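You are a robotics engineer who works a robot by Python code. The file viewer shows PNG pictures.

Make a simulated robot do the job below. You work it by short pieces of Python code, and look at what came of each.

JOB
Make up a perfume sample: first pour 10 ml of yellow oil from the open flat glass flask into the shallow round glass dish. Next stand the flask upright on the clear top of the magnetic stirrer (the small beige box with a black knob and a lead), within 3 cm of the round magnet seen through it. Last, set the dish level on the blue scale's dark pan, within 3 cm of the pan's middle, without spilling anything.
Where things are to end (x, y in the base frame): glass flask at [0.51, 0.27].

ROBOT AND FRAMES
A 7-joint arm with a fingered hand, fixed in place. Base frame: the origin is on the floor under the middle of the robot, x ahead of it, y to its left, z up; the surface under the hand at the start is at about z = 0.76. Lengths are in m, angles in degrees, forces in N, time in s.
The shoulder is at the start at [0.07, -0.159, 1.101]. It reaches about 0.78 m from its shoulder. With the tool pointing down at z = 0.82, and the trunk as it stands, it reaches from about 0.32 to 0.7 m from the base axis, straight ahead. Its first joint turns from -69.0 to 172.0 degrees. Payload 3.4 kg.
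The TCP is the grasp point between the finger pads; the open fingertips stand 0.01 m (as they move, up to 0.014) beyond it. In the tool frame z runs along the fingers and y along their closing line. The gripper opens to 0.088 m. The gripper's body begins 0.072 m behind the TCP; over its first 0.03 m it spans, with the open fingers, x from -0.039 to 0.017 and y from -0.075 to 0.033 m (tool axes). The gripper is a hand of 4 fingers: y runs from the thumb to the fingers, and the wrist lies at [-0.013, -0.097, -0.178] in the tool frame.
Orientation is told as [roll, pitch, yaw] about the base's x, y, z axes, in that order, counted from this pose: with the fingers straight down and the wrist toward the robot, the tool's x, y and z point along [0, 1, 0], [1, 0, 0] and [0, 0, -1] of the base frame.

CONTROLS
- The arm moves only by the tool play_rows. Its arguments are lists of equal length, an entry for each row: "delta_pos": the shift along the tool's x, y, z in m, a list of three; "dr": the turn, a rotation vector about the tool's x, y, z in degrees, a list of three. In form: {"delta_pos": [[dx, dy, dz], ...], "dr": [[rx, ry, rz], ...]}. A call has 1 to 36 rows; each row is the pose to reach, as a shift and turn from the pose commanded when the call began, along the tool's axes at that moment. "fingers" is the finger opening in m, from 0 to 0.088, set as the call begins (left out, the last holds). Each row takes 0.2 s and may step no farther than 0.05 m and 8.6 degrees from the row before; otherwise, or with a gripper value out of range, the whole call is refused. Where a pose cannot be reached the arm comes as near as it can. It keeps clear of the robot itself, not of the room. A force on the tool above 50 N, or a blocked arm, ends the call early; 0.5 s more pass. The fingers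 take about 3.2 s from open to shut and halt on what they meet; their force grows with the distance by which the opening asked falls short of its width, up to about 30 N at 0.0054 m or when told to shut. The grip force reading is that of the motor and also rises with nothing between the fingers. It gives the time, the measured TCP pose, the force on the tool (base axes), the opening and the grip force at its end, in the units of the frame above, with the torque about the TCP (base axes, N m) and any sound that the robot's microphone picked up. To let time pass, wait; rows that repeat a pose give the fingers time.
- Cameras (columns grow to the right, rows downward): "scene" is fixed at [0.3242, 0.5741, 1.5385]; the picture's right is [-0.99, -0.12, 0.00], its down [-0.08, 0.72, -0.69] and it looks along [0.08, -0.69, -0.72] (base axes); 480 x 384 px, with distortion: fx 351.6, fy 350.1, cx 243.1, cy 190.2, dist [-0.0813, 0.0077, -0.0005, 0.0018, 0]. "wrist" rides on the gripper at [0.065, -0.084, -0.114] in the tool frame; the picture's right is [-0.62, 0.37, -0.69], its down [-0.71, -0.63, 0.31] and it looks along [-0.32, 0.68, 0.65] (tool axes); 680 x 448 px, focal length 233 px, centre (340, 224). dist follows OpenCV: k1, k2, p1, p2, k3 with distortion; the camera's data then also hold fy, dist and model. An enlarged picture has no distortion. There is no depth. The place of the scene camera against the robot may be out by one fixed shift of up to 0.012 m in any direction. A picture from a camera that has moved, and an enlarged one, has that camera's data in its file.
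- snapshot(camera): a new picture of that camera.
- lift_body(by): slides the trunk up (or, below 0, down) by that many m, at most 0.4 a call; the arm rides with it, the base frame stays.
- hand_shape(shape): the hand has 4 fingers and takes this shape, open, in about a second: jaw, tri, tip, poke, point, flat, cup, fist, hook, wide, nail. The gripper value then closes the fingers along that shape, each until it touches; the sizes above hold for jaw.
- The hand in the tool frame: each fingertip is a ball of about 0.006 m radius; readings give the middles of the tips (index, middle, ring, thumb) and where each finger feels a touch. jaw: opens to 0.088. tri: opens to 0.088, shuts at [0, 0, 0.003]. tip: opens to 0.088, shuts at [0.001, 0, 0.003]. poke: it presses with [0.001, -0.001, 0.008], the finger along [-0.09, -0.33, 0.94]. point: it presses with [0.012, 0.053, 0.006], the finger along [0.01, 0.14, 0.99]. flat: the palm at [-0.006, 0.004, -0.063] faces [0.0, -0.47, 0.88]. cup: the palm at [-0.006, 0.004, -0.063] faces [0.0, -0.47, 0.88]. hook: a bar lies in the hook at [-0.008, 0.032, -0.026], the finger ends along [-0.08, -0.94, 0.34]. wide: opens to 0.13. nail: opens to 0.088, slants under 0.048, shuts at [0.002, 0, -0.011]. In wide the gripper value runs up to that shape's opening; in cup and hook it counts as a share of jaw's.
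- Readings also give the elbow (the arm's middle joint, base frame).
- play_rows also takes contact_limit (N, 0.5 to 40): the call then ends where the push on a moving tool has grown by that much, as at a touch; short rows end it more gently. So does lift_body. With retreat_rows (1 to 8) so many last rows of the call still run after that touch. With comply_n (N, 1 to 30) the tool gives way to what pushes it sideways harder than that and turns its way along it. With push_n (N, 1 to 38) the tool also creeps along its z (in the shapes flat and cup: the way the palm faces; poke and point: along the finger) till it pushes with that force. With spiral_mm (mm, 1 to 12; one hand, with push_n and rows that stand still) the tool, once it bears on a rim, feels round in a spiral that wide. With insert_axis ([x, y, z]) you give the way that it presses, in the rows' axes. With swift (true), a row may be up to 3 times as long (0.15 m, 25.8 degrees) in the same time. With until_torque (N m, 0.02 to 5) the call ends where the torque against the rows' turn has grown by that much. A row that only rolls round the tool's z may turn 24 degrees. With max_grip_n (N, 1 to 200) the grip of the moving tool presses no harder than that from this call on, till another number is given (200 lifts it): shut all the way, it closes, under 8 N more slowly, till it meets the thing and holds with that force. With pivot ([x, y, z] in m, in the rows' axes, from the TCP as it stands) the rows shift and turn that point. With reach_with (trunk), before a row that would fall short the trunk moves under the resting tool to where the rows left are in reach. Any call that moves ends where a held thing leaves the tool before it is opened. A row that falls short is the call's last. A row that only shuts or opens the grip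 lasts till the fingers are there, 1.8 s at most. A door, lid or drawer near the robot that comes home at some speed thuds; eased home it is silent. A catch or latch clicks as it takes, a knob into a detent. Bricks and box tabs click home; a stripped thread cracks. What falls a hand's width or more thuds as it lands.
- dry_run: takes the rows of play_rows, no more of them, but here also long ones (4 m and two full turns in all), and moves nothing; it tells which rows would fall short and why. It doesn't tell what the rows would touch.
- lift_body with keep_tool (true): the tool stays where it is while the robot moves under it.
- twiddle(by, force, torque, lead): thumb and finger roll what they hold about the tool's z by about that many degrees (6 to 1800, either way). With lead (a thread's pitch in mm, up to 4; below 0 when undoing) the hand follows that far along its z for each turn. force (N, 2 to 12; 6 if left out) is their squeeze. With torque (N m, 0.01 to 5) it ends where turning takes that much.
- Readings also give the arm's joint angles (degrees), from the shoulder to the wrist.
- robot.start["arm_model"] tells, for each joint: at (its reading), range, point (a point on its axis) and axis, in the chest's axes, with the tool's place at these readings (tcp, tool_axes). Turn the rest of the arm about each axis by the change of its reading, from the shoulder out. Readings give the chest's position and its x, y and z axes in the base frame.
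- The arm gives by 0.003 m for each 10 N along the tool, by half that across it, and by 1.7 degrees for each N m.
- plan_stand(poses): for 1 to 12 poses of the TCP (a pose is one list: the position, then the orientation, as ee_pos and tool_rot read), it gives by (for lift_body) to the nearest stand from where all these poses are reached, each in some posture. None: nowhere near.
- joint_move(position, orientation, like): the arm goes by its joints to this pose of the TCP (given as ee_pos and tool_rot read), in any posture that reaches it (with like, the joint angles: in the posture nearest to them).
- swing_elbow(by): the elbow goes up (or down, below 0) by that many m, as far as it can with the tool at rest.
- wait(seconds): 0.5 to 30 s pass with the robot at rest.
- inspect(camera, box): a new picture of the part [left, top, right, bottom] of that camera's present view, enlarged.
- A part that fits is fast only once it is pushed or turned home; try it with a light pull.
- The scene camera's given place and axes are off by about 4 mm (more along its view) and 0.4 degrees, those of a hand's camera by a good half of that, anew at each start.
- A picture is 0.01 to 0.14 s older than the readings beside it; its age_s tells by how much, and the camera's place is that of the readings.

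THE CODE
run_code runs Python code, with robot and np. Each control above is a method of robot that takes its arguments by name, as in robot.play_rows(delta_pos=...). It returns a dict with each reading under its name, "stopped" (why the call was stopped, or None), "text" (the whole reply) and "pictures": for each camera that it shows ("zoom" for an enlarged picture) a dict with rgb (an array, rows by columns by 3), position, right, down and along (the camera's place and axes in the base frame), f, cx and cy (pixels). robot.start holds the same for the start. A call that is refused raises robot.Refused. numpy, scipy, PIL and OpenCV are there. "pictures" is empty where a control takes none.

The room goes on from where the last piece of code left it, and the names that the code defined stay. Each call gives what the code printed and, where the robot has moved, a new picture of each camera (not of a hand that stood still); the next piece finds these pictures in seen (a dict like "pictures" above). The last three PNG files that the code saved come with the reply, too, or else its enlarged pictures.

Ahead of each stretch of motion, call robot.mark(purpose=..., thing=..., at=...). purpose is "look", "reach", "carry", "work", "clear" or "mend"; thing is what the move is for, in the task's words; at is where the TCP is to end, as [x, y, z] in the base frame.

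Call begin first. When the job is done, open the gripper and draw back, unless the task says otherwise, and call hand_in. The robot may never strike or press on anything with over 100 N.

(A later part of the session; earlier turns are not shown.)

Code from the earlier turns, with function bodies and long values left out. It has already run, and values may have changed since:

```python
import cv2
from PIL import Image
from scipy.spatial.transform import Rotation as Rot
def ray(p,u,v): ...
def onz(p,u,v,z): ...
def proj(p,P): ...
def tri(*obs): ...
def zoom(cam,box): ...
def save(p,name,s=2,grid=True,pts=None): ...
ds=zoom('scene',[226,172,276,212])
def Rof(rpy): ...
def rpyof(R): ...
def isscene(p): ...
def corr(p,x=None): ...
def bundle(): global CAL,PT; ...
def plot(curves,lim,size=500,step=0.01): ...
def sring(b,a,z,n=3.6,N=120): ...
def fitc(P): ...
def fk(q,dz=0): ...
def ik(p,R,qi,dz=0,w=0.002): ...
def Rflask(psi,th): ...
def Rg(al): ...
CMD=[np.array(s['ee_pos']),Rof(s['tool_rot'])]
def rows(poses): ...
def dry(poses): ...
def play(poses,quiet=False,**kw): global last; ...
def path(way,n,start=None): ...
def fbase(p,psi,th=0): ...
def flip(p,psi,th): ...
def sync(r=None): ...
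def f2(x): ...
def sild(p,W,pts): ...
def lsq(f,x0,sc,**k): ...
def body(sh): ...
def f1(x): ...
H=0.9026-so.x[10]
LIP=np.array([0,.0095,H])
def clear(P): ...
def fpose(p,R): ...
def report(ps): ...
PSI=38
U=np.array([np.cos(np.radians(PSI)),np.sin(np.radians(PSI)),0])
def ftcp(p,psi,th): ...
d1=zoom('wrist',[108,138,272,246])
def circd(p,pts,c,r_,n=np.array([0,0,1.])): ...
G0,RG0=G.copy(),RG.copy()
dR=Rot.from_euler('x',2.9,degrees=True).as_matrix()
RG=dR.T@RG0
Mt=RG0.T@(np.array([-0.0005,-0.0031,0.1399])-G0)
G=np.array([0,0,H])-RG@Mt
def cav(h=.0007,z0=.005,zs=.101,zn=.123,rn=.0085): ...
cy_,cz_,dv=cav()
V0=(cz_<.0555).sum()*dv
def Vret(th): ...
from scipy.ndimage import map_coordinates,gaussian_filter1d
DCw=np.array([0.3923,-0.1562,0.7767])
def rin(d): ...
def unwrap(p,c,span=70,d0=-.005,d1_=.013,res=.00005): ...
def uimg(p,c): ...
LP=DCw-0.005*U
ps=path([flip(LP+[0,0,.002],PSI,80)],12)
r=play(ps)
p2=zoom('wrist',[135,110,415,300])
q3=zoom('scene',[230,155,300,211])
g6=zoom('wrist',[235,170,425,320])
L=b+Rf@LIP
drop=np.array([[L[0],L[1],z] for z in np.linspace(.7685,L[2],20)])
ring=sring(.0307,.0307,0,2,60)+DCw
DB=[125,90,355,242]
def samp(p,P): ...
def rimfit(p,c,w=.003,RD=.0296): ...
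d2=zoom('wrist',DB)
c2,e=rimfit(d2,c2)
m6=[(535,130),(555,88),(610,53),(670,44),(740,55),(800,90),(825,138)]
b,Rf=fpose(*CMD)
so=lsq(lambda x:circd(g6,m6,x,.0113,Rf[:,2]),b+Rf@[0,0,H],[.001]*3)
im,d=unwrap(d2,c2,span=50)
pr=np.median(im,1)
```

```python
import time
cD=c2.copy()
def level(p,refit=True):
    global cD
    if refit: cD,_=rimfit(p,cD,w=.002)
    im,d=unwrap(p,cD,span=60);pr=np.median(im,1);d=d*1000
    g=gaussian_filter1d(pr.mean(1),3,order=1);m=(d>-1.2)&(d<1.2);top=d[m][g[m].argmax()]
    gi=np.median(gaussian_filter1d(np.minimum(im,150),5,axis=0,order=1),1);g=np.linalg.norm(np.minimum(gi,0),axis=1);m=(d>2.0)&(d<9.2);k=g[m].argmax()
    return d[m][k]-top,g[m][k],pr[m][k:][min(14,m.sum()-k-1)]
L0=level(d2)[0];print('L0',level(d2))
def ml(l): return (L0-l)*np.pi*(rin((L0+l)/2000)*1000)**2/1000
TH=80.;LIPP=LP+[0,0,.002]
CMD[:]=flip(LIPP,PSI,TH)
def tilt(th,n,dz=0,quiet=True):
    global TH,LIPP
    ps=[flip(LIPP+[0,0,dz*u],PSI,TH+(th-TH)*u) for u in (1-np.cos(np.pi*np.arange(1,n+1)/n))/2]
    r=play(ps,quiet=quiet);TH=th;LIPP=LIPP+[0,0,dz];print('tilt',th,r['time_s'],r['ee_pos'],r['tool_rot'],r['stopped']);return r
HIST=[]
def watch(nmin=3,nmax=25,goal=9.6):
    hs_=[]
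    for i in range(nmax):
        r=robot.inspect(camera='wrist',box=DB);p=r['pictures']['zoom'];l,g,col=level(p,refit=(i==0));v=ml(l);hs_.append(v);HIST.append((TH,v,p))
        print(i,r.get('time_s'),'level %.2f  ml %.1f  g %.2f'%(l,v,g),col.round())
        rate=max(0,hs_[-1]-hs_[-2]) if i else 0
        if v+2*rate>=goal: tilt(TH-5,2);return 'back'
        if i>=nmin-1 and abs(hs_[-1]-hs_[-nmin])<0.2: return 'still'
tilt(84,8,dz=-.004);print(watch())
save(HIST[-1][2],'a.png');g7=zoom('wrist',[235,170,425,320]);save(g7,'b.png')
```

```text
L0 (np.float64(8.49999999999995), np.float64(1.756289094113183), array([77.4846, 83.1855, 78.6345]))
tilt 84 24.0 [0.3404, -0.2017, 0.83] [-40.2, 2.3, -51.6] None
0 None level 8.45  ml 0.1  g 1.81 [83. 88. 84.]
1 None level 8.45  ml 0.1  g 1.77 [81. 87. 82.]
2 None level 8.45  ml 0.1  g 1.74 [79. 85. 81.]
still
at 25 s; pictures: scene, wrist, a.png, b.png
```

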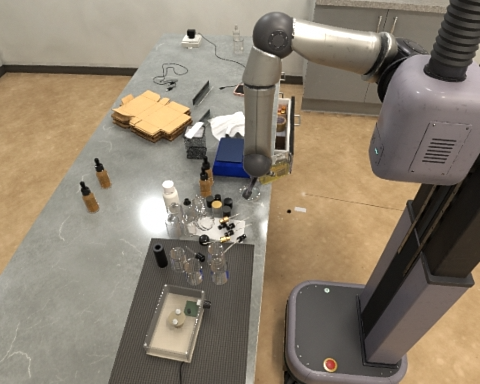

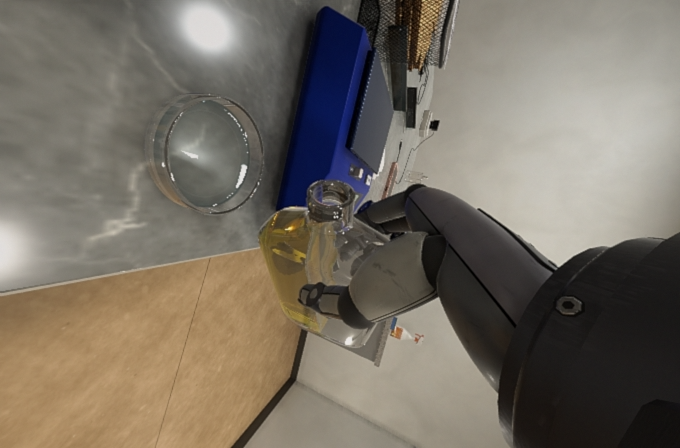

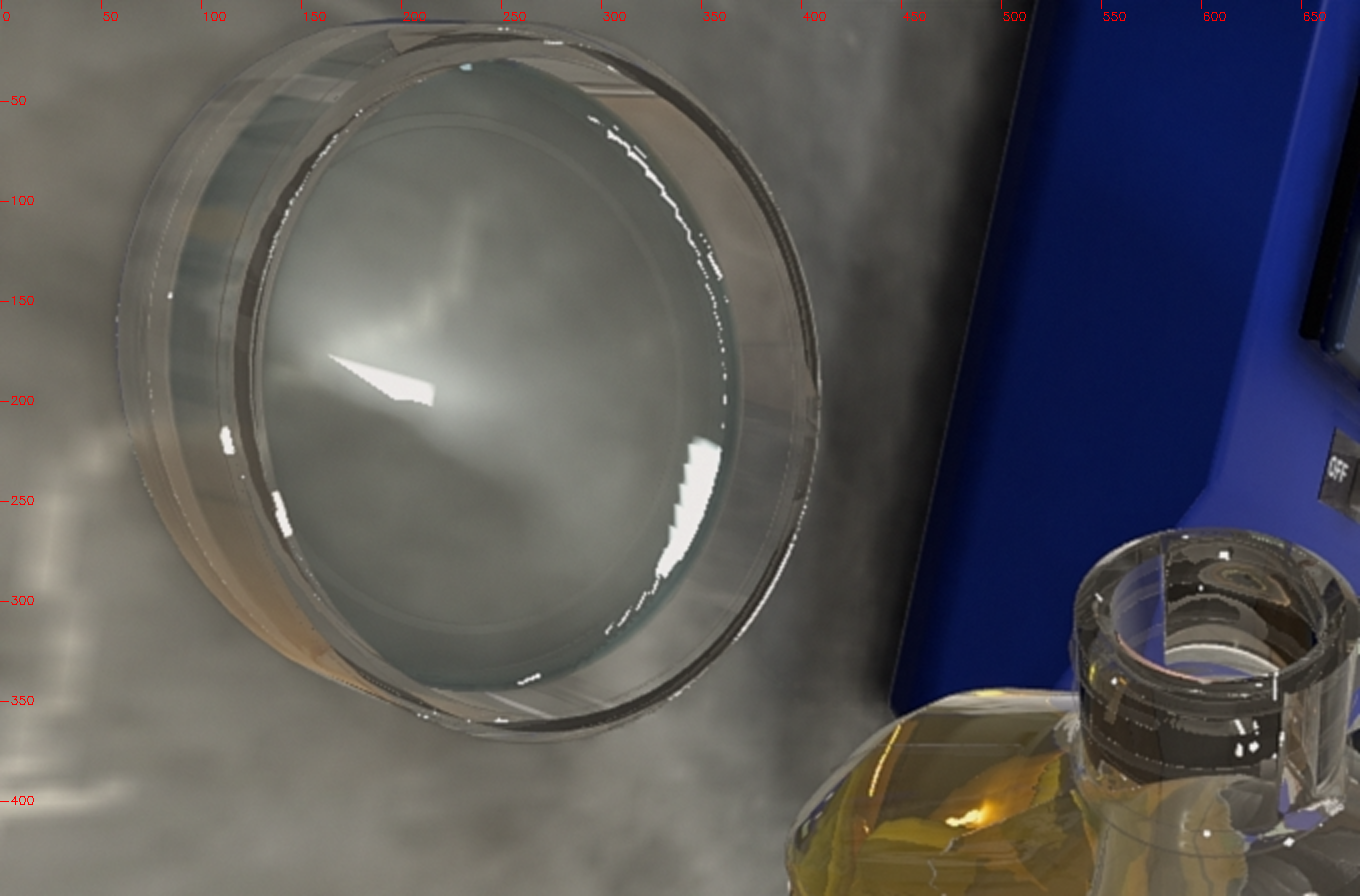

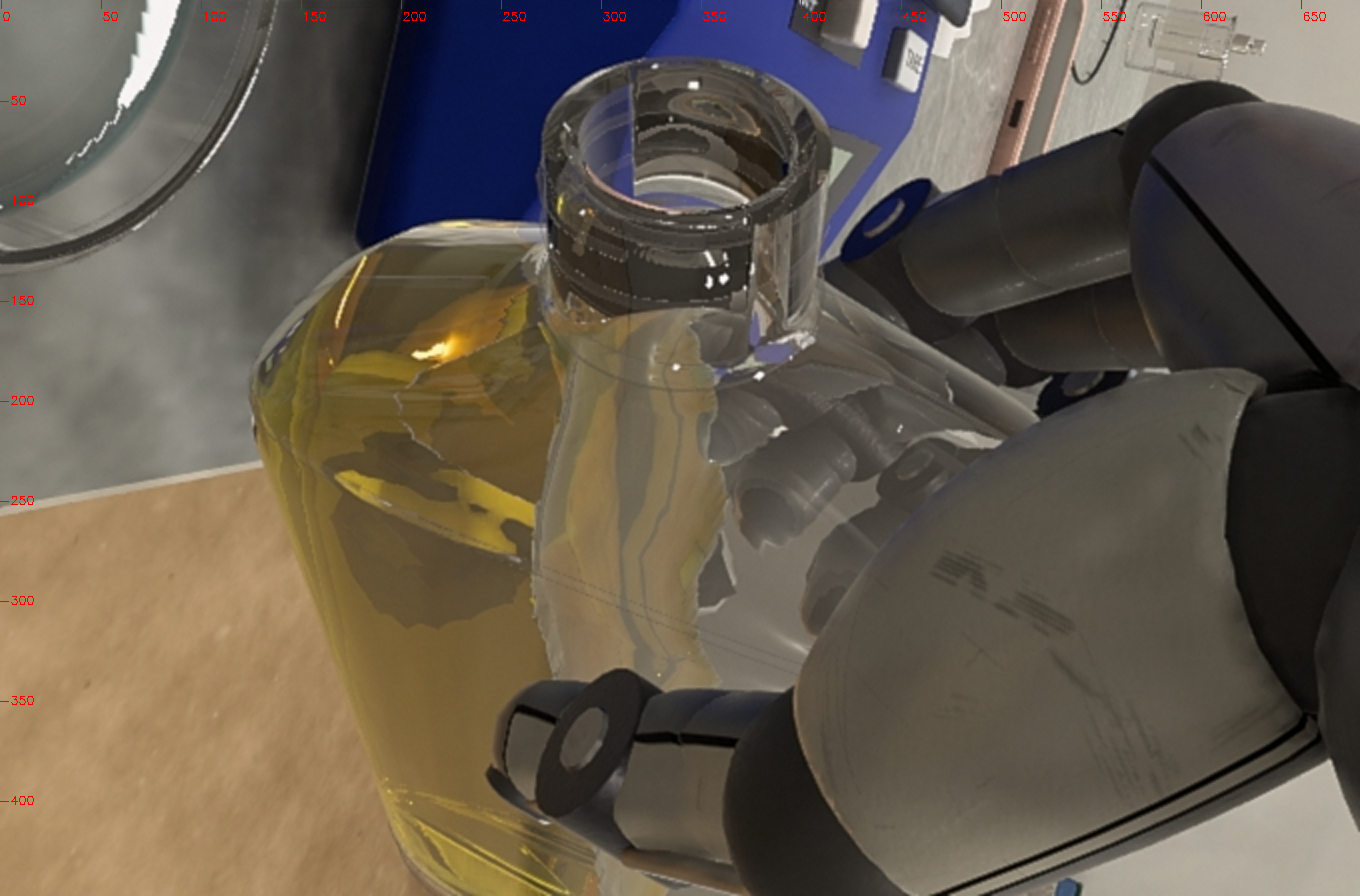

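```python
DB=[125,75,355,227];L0=8.47
def yellow(p):
    a=p['rgb'][:380,:545].astype(int);return int(((a[...,1]-a[...,2]>28)&(a[...,0]-a[...,1]<0.55*(a[...,1]-a[...,2]))).sum())
for k in range(3):
    tilt(TH+1,3);w=watch(nmin=2);y=yellow(HIST[-1][2]);print(w,'yellow',y)
    if w!='still' or HIST[-1][1]>0.5 or y>150: break
save(HIST[-1][2],'a.png');g7=zoom('wrist',[235,170,425,320]);save(g7,'b.png')
```

```text
tilt 85 25.5 [0.339, -0.2011, 0.8304] [-41.3, 2.2, -51.8] None
0 None level 8.45  ml 0.0  g 1.78 [84. 90. 85.]
1 None level 8.50  ml -0.1  g 1.87 [85. 92. 87.]
still yellow 7
tilt 86 26.9 [0.3408, -0.202, 0.832] [-42.2, 2.4, -51.7] None
0 None level 8.55  ml -0.2  g 1.88 [91. 98. 93.]
1 None level 8.60  ml -0.3  g 1.76 [84. 91. 86.]
still yellow 0
tilt 87 28.5 [0.3402, -0.2024, 0.8335] [-43.1, 2.2, -51.7] None
0 None level 8.55  ml -0.2  g 1.68 [82. 88. 83.]
1 None level 8.55  ml -0.2  g 1.87 [90. 97. 92.]
still yellow 18
at 29 s; pictures: scene, wrist, a.png, b.png
```

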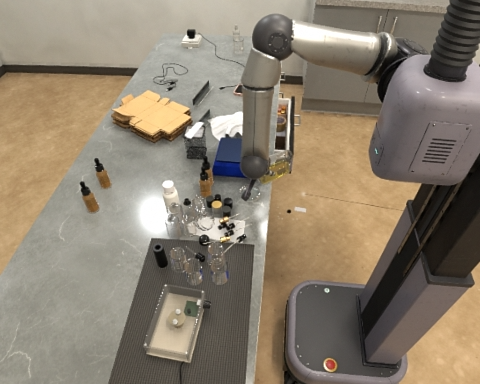

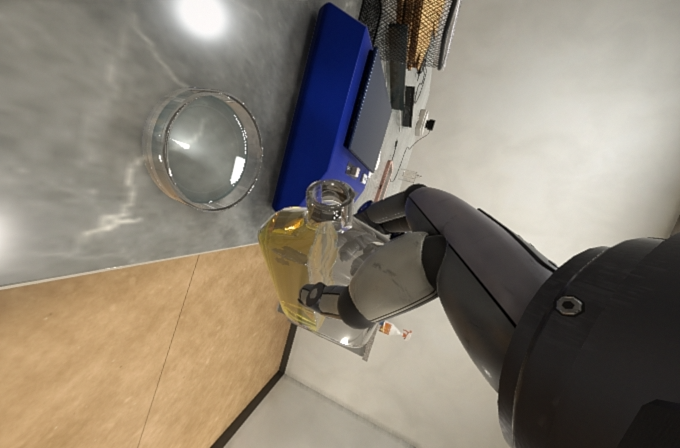

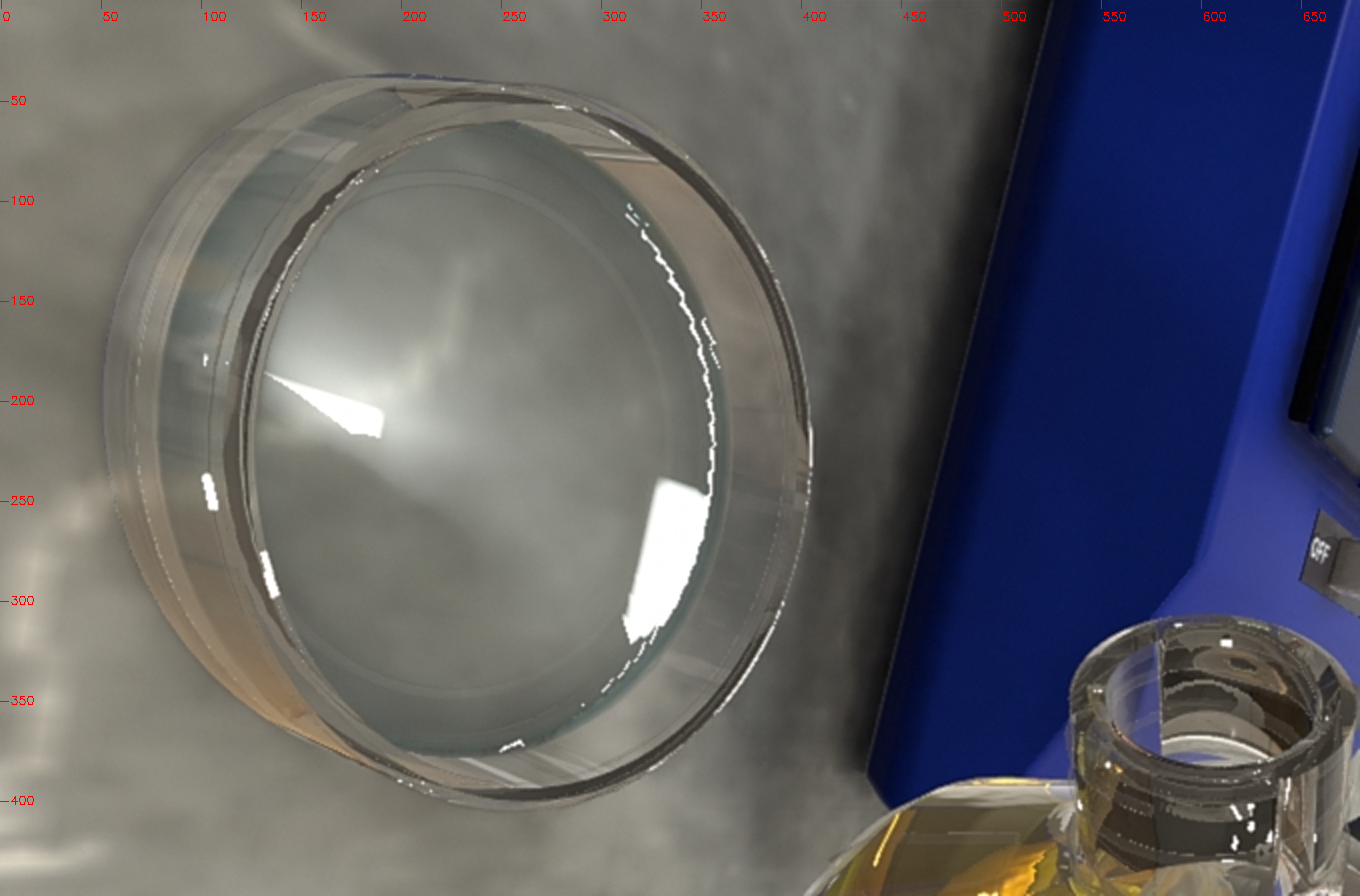

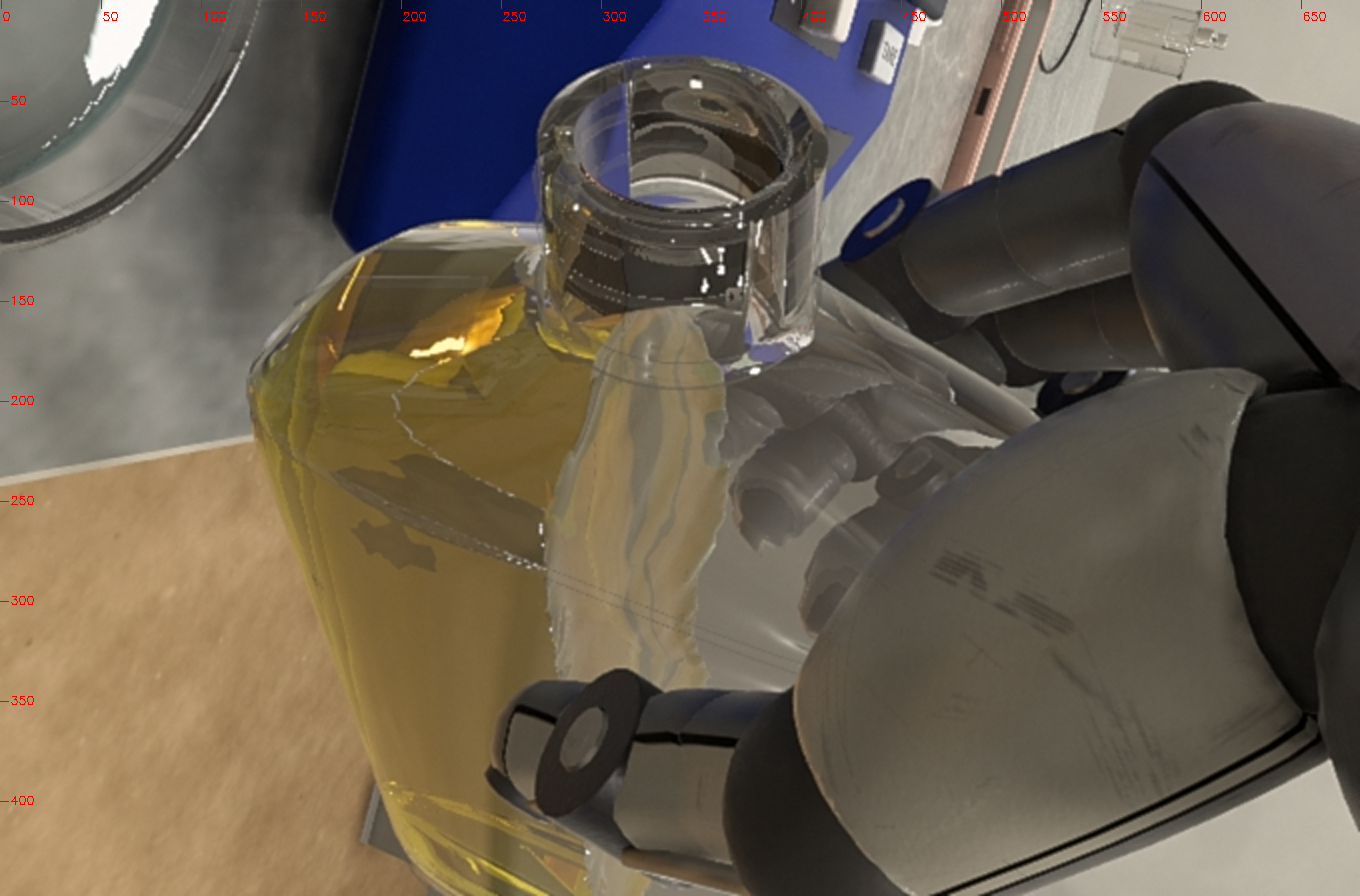

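```python
L0=8.53;pref=HIST[-1][2];cref=cD.copy()
for k in range(3):
    tilt(TH+0.9,3);w=watch(nmin=3);y=yellow(HIST[-1][2]);print(w,'yellow',y)
    if w!='still' or HIST[-1][1]>0.5 or y>150: break
DLAST=zoom('wrist',DB);save(DLAST,'a.png');Image.fromarray(np.hstack([uimg(pref,cref),uimg(DLAST,cD)])).save('b.png')
```

```text
tilt 87.9 29.9 [0.3406, -0.2021, 0.8341] [-44.1, 2.4, -51.8] None
0 None level 8.60  ml -0.2  g 1.79 [86. 92. 88.]
1 None level 2.25  ml 15.5  g 0.03 [105. 101.  94.]
tilt 82.9 32.5 [0.3398, -0.2022, 0.8285] [-39.4, 2.5, -51.6] None
back yellow 5946
at 33 s; pictures: scene, wrist, a.png, b.png
```

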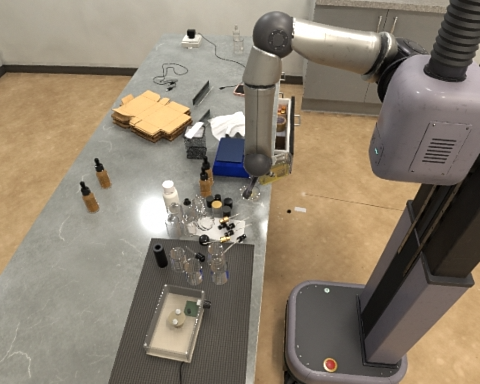

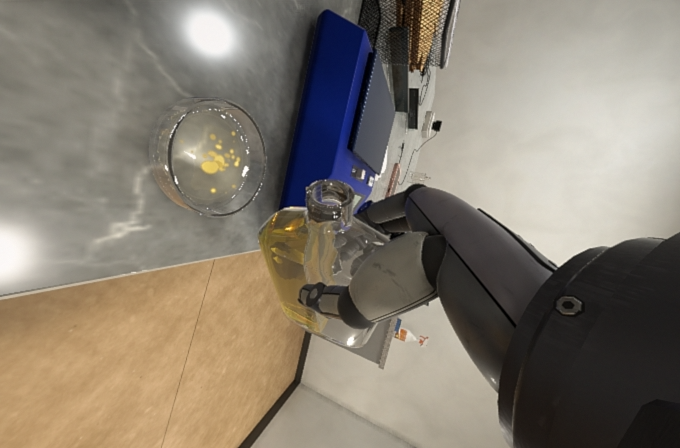

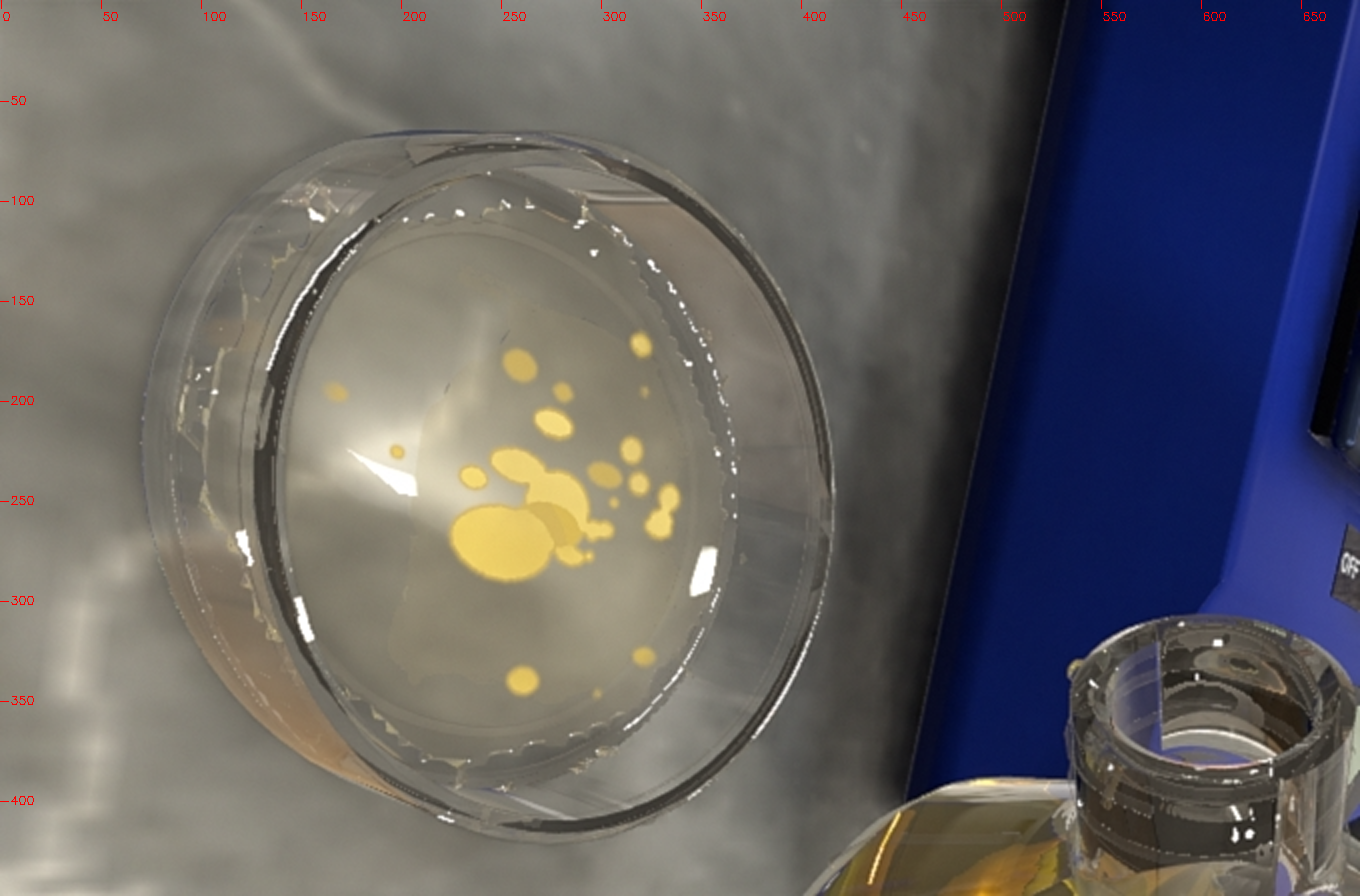

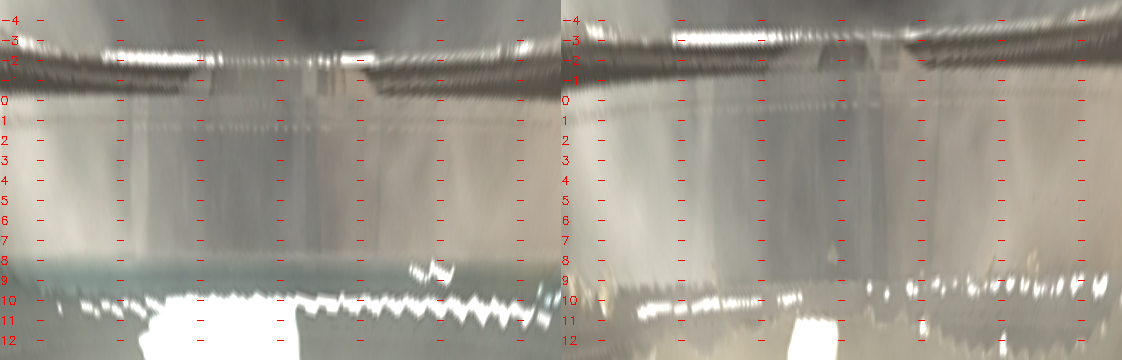

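```python
save(HIST[-1][2],'a.png');q4=zoom('scene',[226,172,276,212]);save(q4,'b.png');e1=zoom('wrist',[130,92,320,222]);save(e1,'c.png')
```

```text
at 33 s; pictures: a.png, b.png, c.png
```

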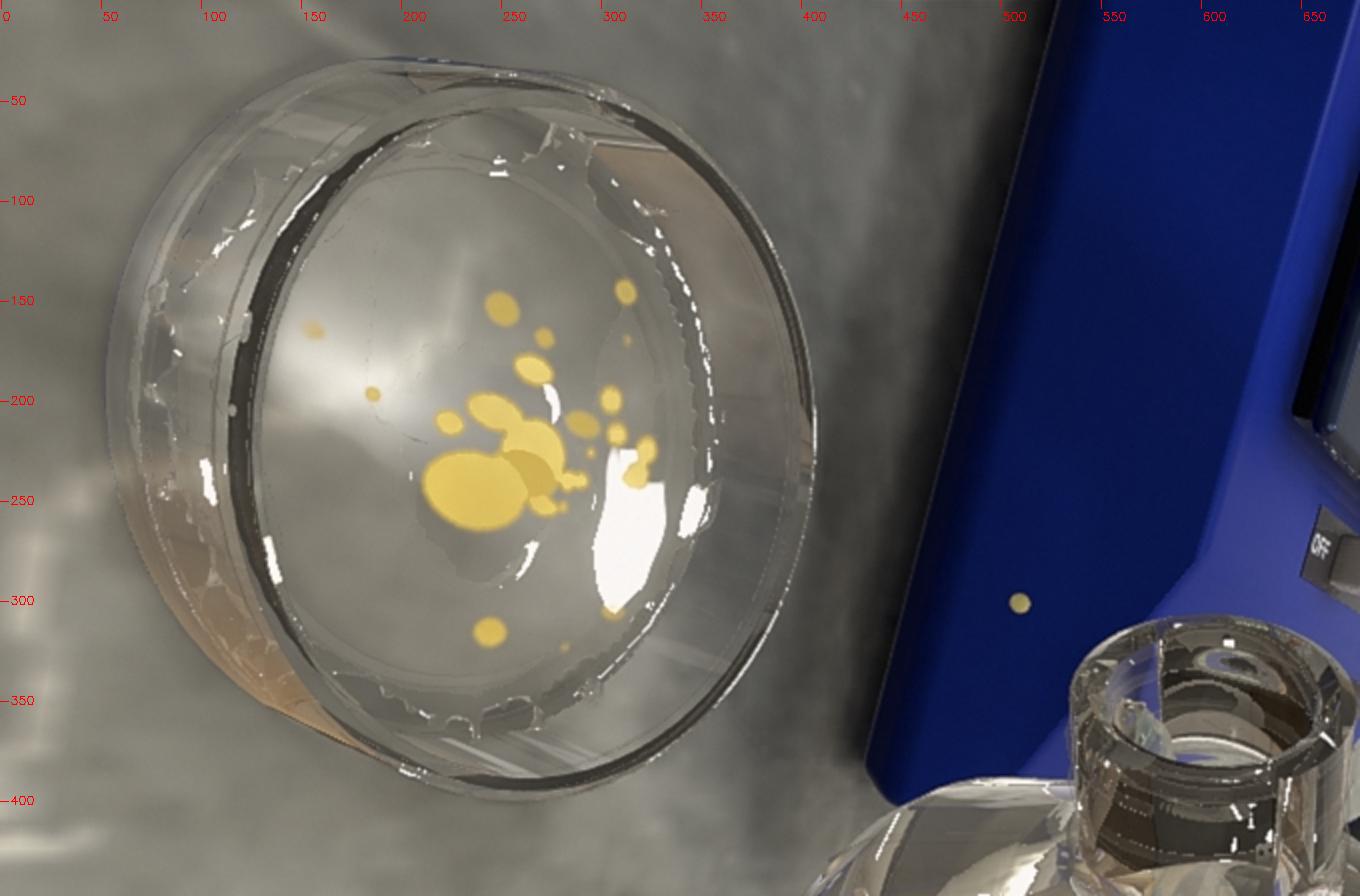

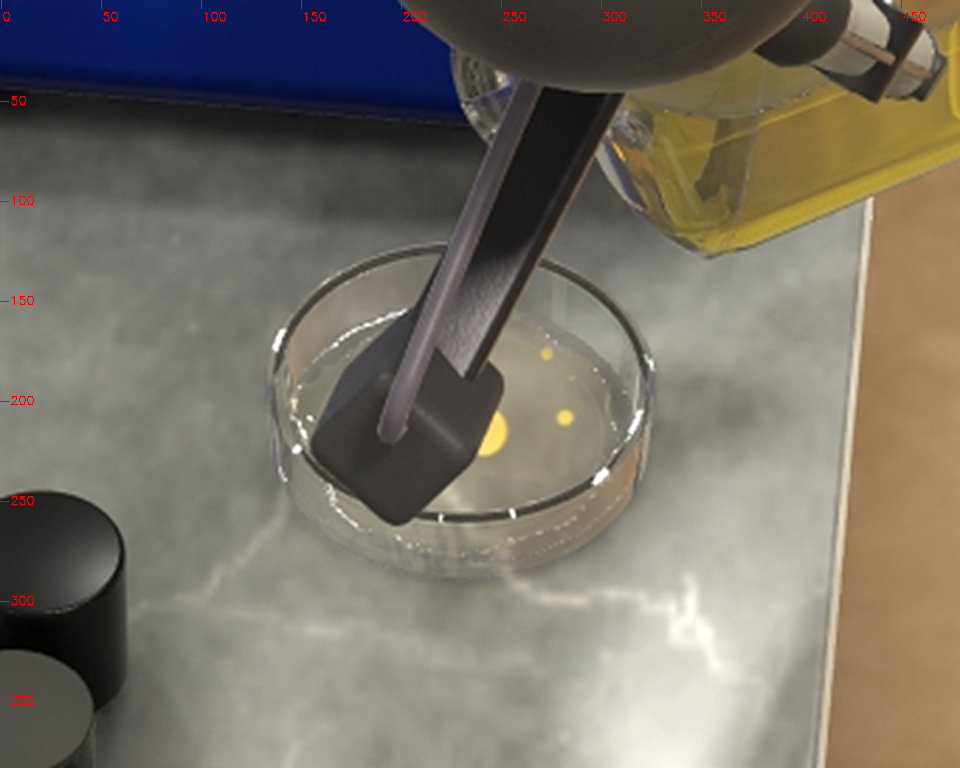

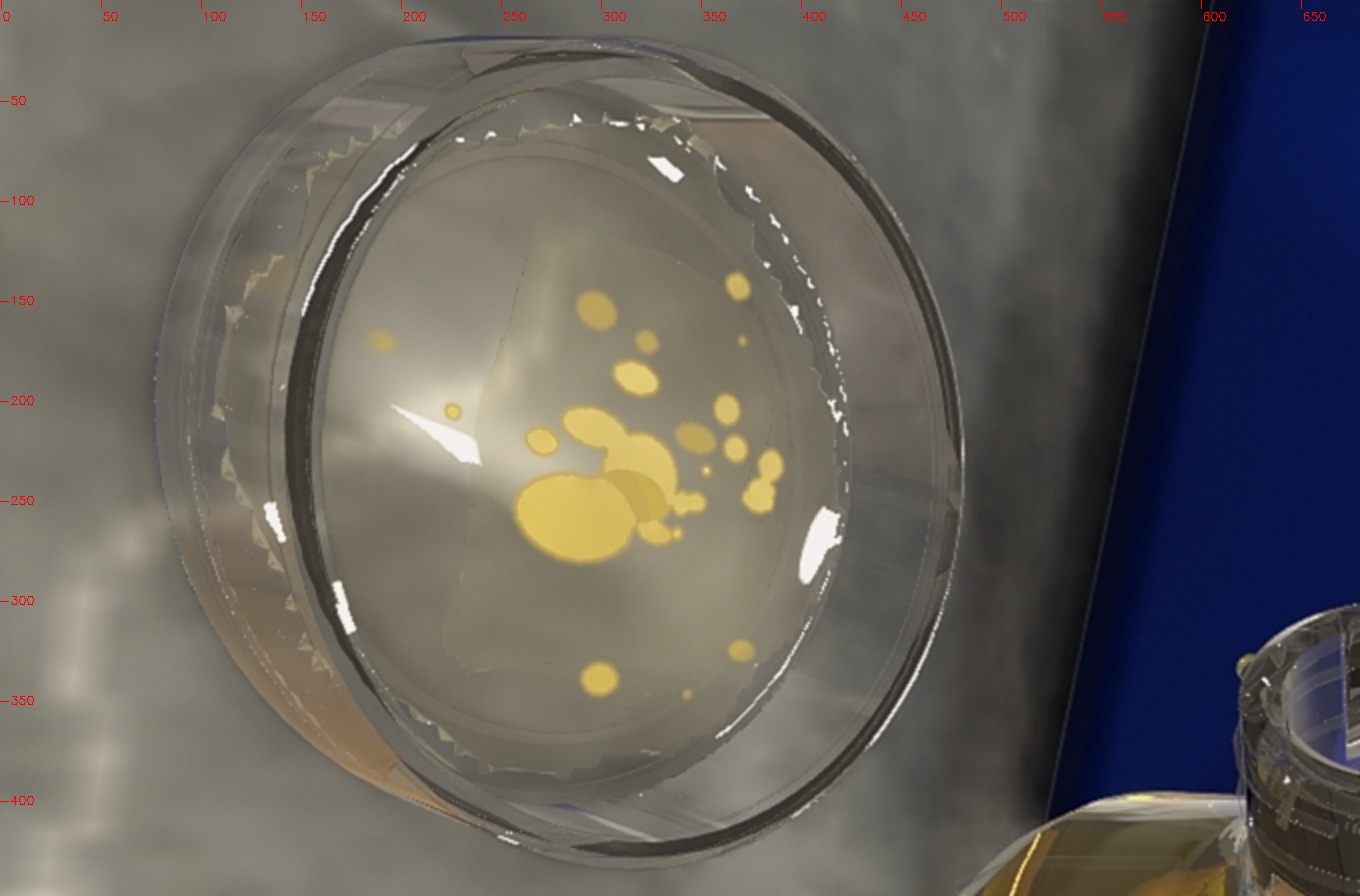

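```python
r=robot.wait(seconds=3);print(r['text'])
e2=zoom('wrist',DB);save(e2,'a.png');cD,_=rimfit(e2,cD);print(cD,level(e2));Image.fromarray(np.hstack([uimg(pref,cref),uimg(e2,cD)])).save('b.png')
q5=zoom('scene',[230,155,300,211]);save(q5,'c.png')
```

```text
time_s: 35.9
ee_pos: [0.3398, -0.2021, 0.8286]
tool_rot: [-39.4, 2.5, -51.6]
ft_force: [0.3, 0.9, -2.3]
mean force: [-0.08, -0.1, -2.62]
moment: [0.03, -0.12, -0.01]
grip_width: 0.0267
grip_force: 30.1
shape: jaw
fingertips: [[0.0037, 0.0217, 0.0031], [-0.009, 0.0217, 0.0031], [-0.0236, 0.022, -0.0004], [-0.0007, -0.0208, 0.0024]]
touch: [[0.0037, 0.0196, 0.0029], [-0.0083, 0.0191, 0.0023], [-0.0222, 0.0197, 0.0], [0.0005, -0.0186, 0.0021]]
joint angles: [109.0, -5.4, 13.4, 108.7, 101.3, 60.8, -53.9]
elbow: [0.3402, -0.124, 1.265]
trunk travel left (down, up): [-0.823, 0.017]
chest position: [0.0011, -0.0003, 1.2013]
chest axes: [[1.0, 0.0, -0.0009], [0.0, 1.0, 0.0008], [0.0009, -0.0008, 1.0]]
[ 0.392  -0.1568  0.774 ] (np.float64(2.149999999999987), np.float64(0.08226662871838818), array([117.0401, 110.9986, 103.    ]))
at 36 s; pictures: scene, wrist, a.png, b.png, c.png
```

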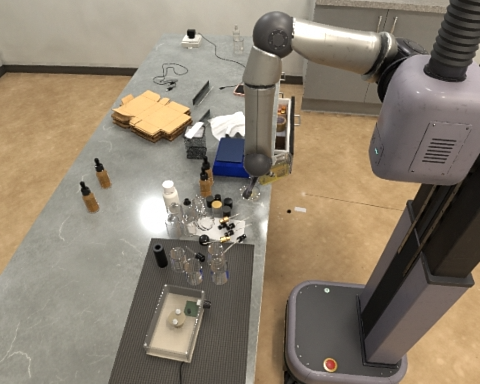

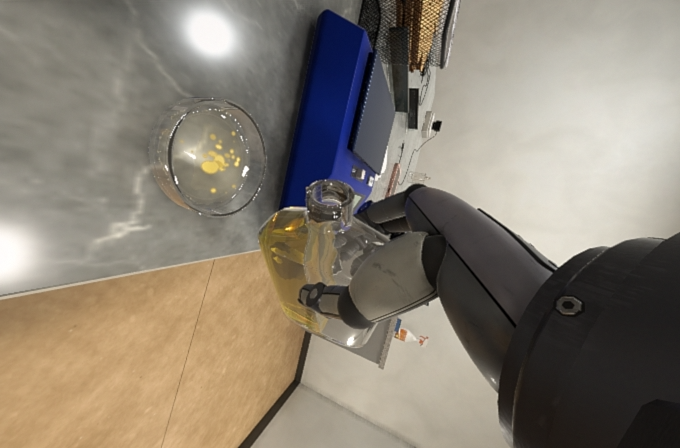

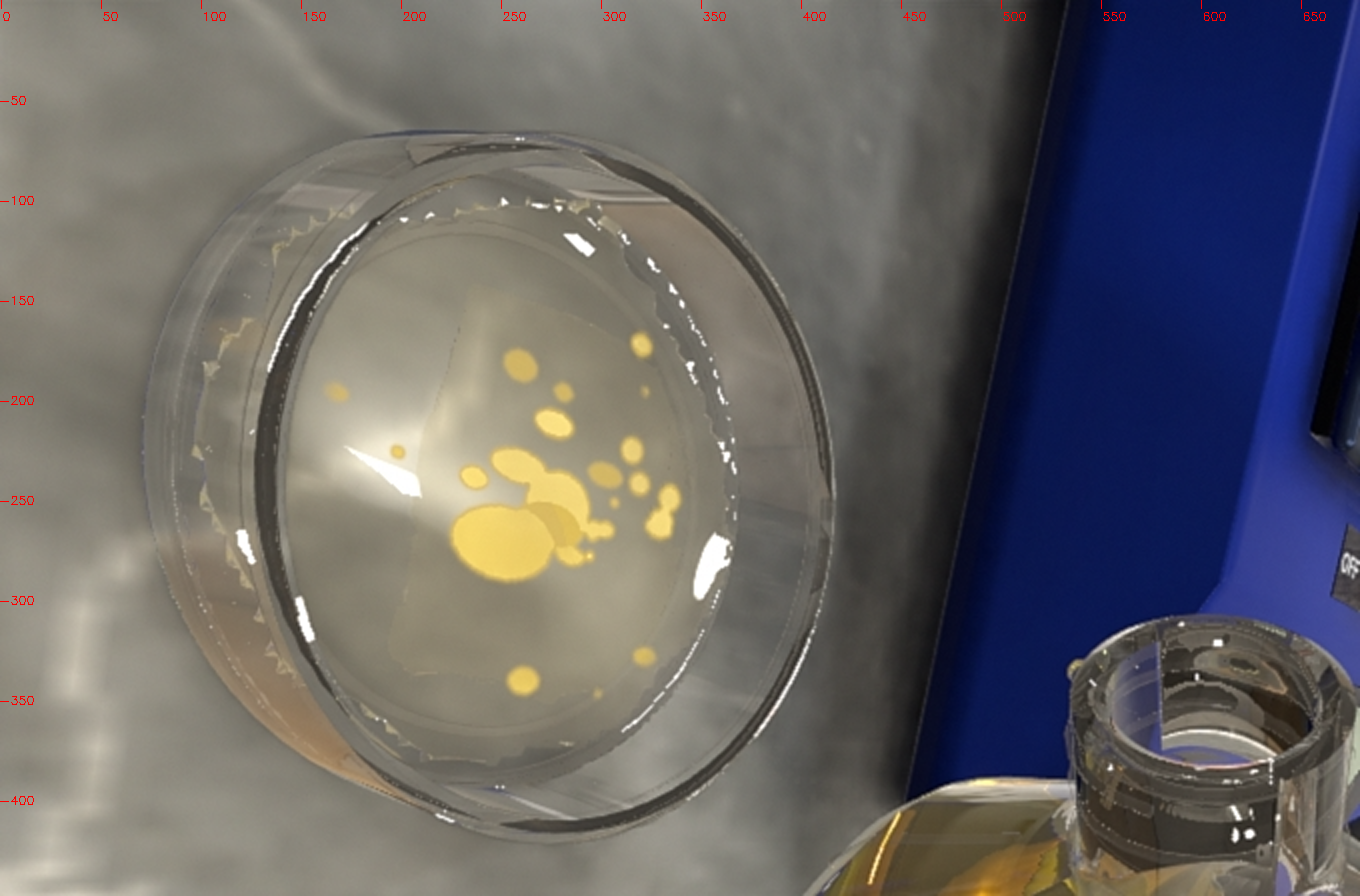

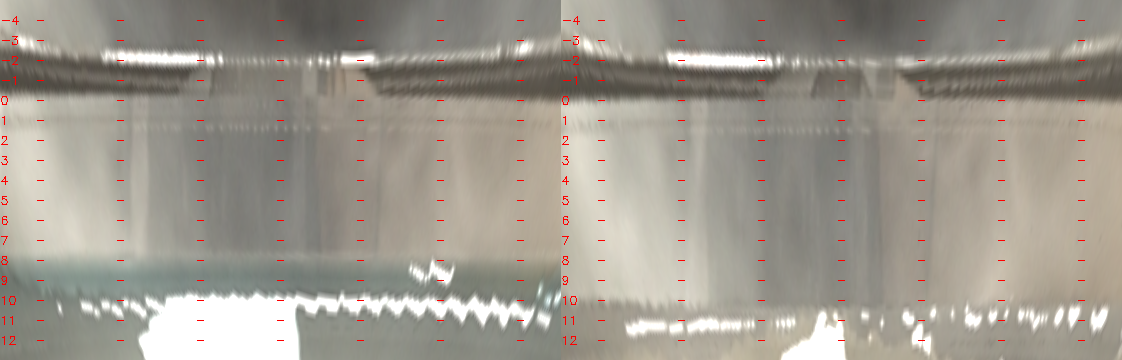

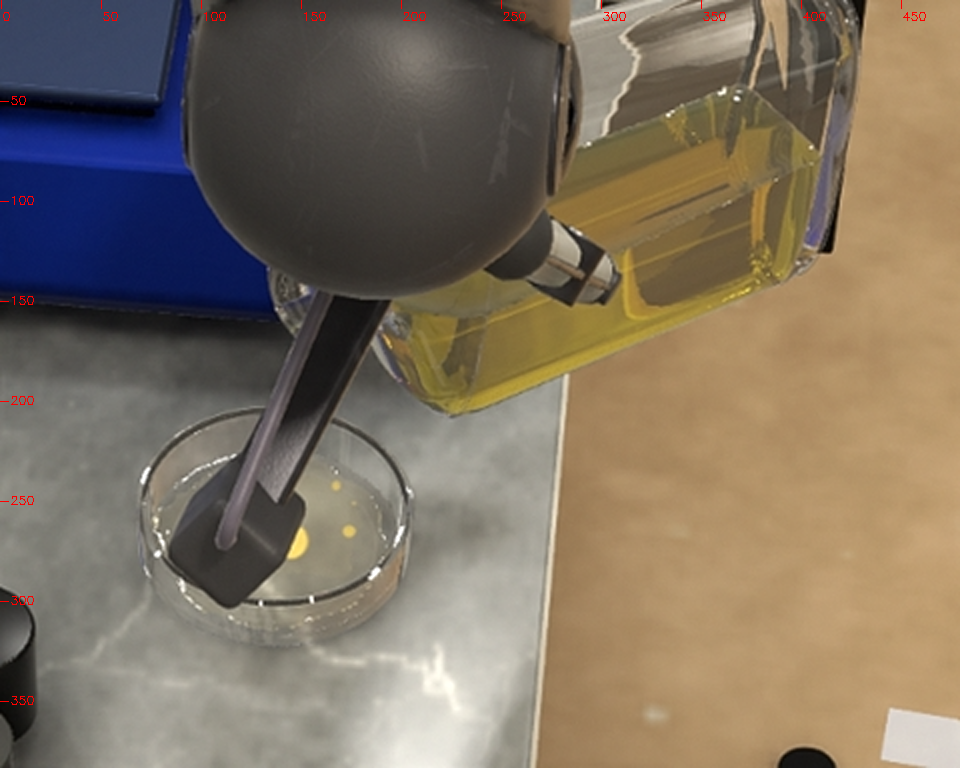

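```python
def polar(p,c,dz=.013,r0=.016,r1=.032,span=75):
    q=corr(p);az0=np.arctan2(*(c-q['position'])[1::-1]);az=az0+np.radians(np.arange(-span,span+.01,.25));rr=np.arange(r0,r1,.00005)
    A,Rr=np.meshgrid(az,rr);P=np.stack([c[0]+Rr*np.cos(A),c[1]+Rr*np.sin(A),np.full(A.shape,c[2]-dz)],-1)
    return samp(p,P)[0],rr
def pimg(p,c):
    im,rr=polar(p,c);g=im.mean(-1);g=cv2.GaussianBlur(g,(0,0),4,sigmaY=1.5)-cv2.GaussianBlur(g,(0,0),4,sigmaY=12)
    im=np.repeat(np.clip(128+g*20,0,255).astype(np.uint8)[...,None],3,-1).copy()
    for m in range(17,32):
        y=int(round((m/1000-rr[0])/.00005));cv2.putText(im,str(m),(0,y+4),0,.4,(255,0,0))
        for x in range(60,600,80): cv2.line(im,(x-3,y),(x+3,y),(255,0,0))
    return im
p84=HIST[2][2];c84,_=rimfit(p84,cD);c84,_=rimfit(p84,c84);ce2=cD.copy();print(c84,ce2)
Image.fromarray(np.hstack([pimg(p84,c84),pimg(e2,ce2)])).save('a.png')
```

```text
[ 0.392  -0.1569  0.7744] [ 0.392  -0.1567  0.7741]
at 36 s; pictures: a.png
```

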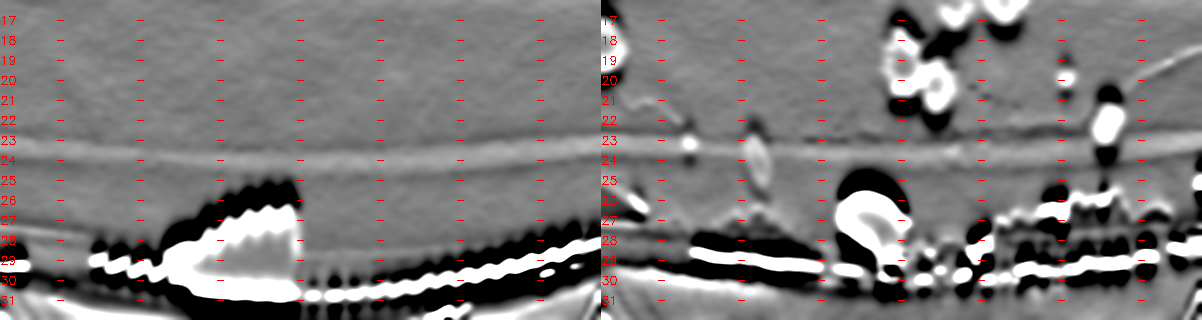

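```python
import re
PICS=[]
def shot():
    r=robot.inspect(camera='wrist',box=DB);p=r['pictures']['zoom'];PICS.append((TH,time.time(),p));return p
def strip(ps):
    global cD
    o=[]
    for p in ps:
        cD,_=rimfit(p,cD);o.append(uimg(p,cD))
    return np.hstack(o)
tilt(89.0,7)
a1=shot();a2=shot();a3=shot()
save(a1,'a.png');save(a3,'b.png');Image.fromarray(strip([a1,a3])).save('c.png')
```

```text
tilt 89.0 37.7 [0.3394, -0.2013, 0.8344] [-45.3, 2.5, -51.8] None
at 40 s; pictures: scene, wrist, a.png, b.png, c.png
```

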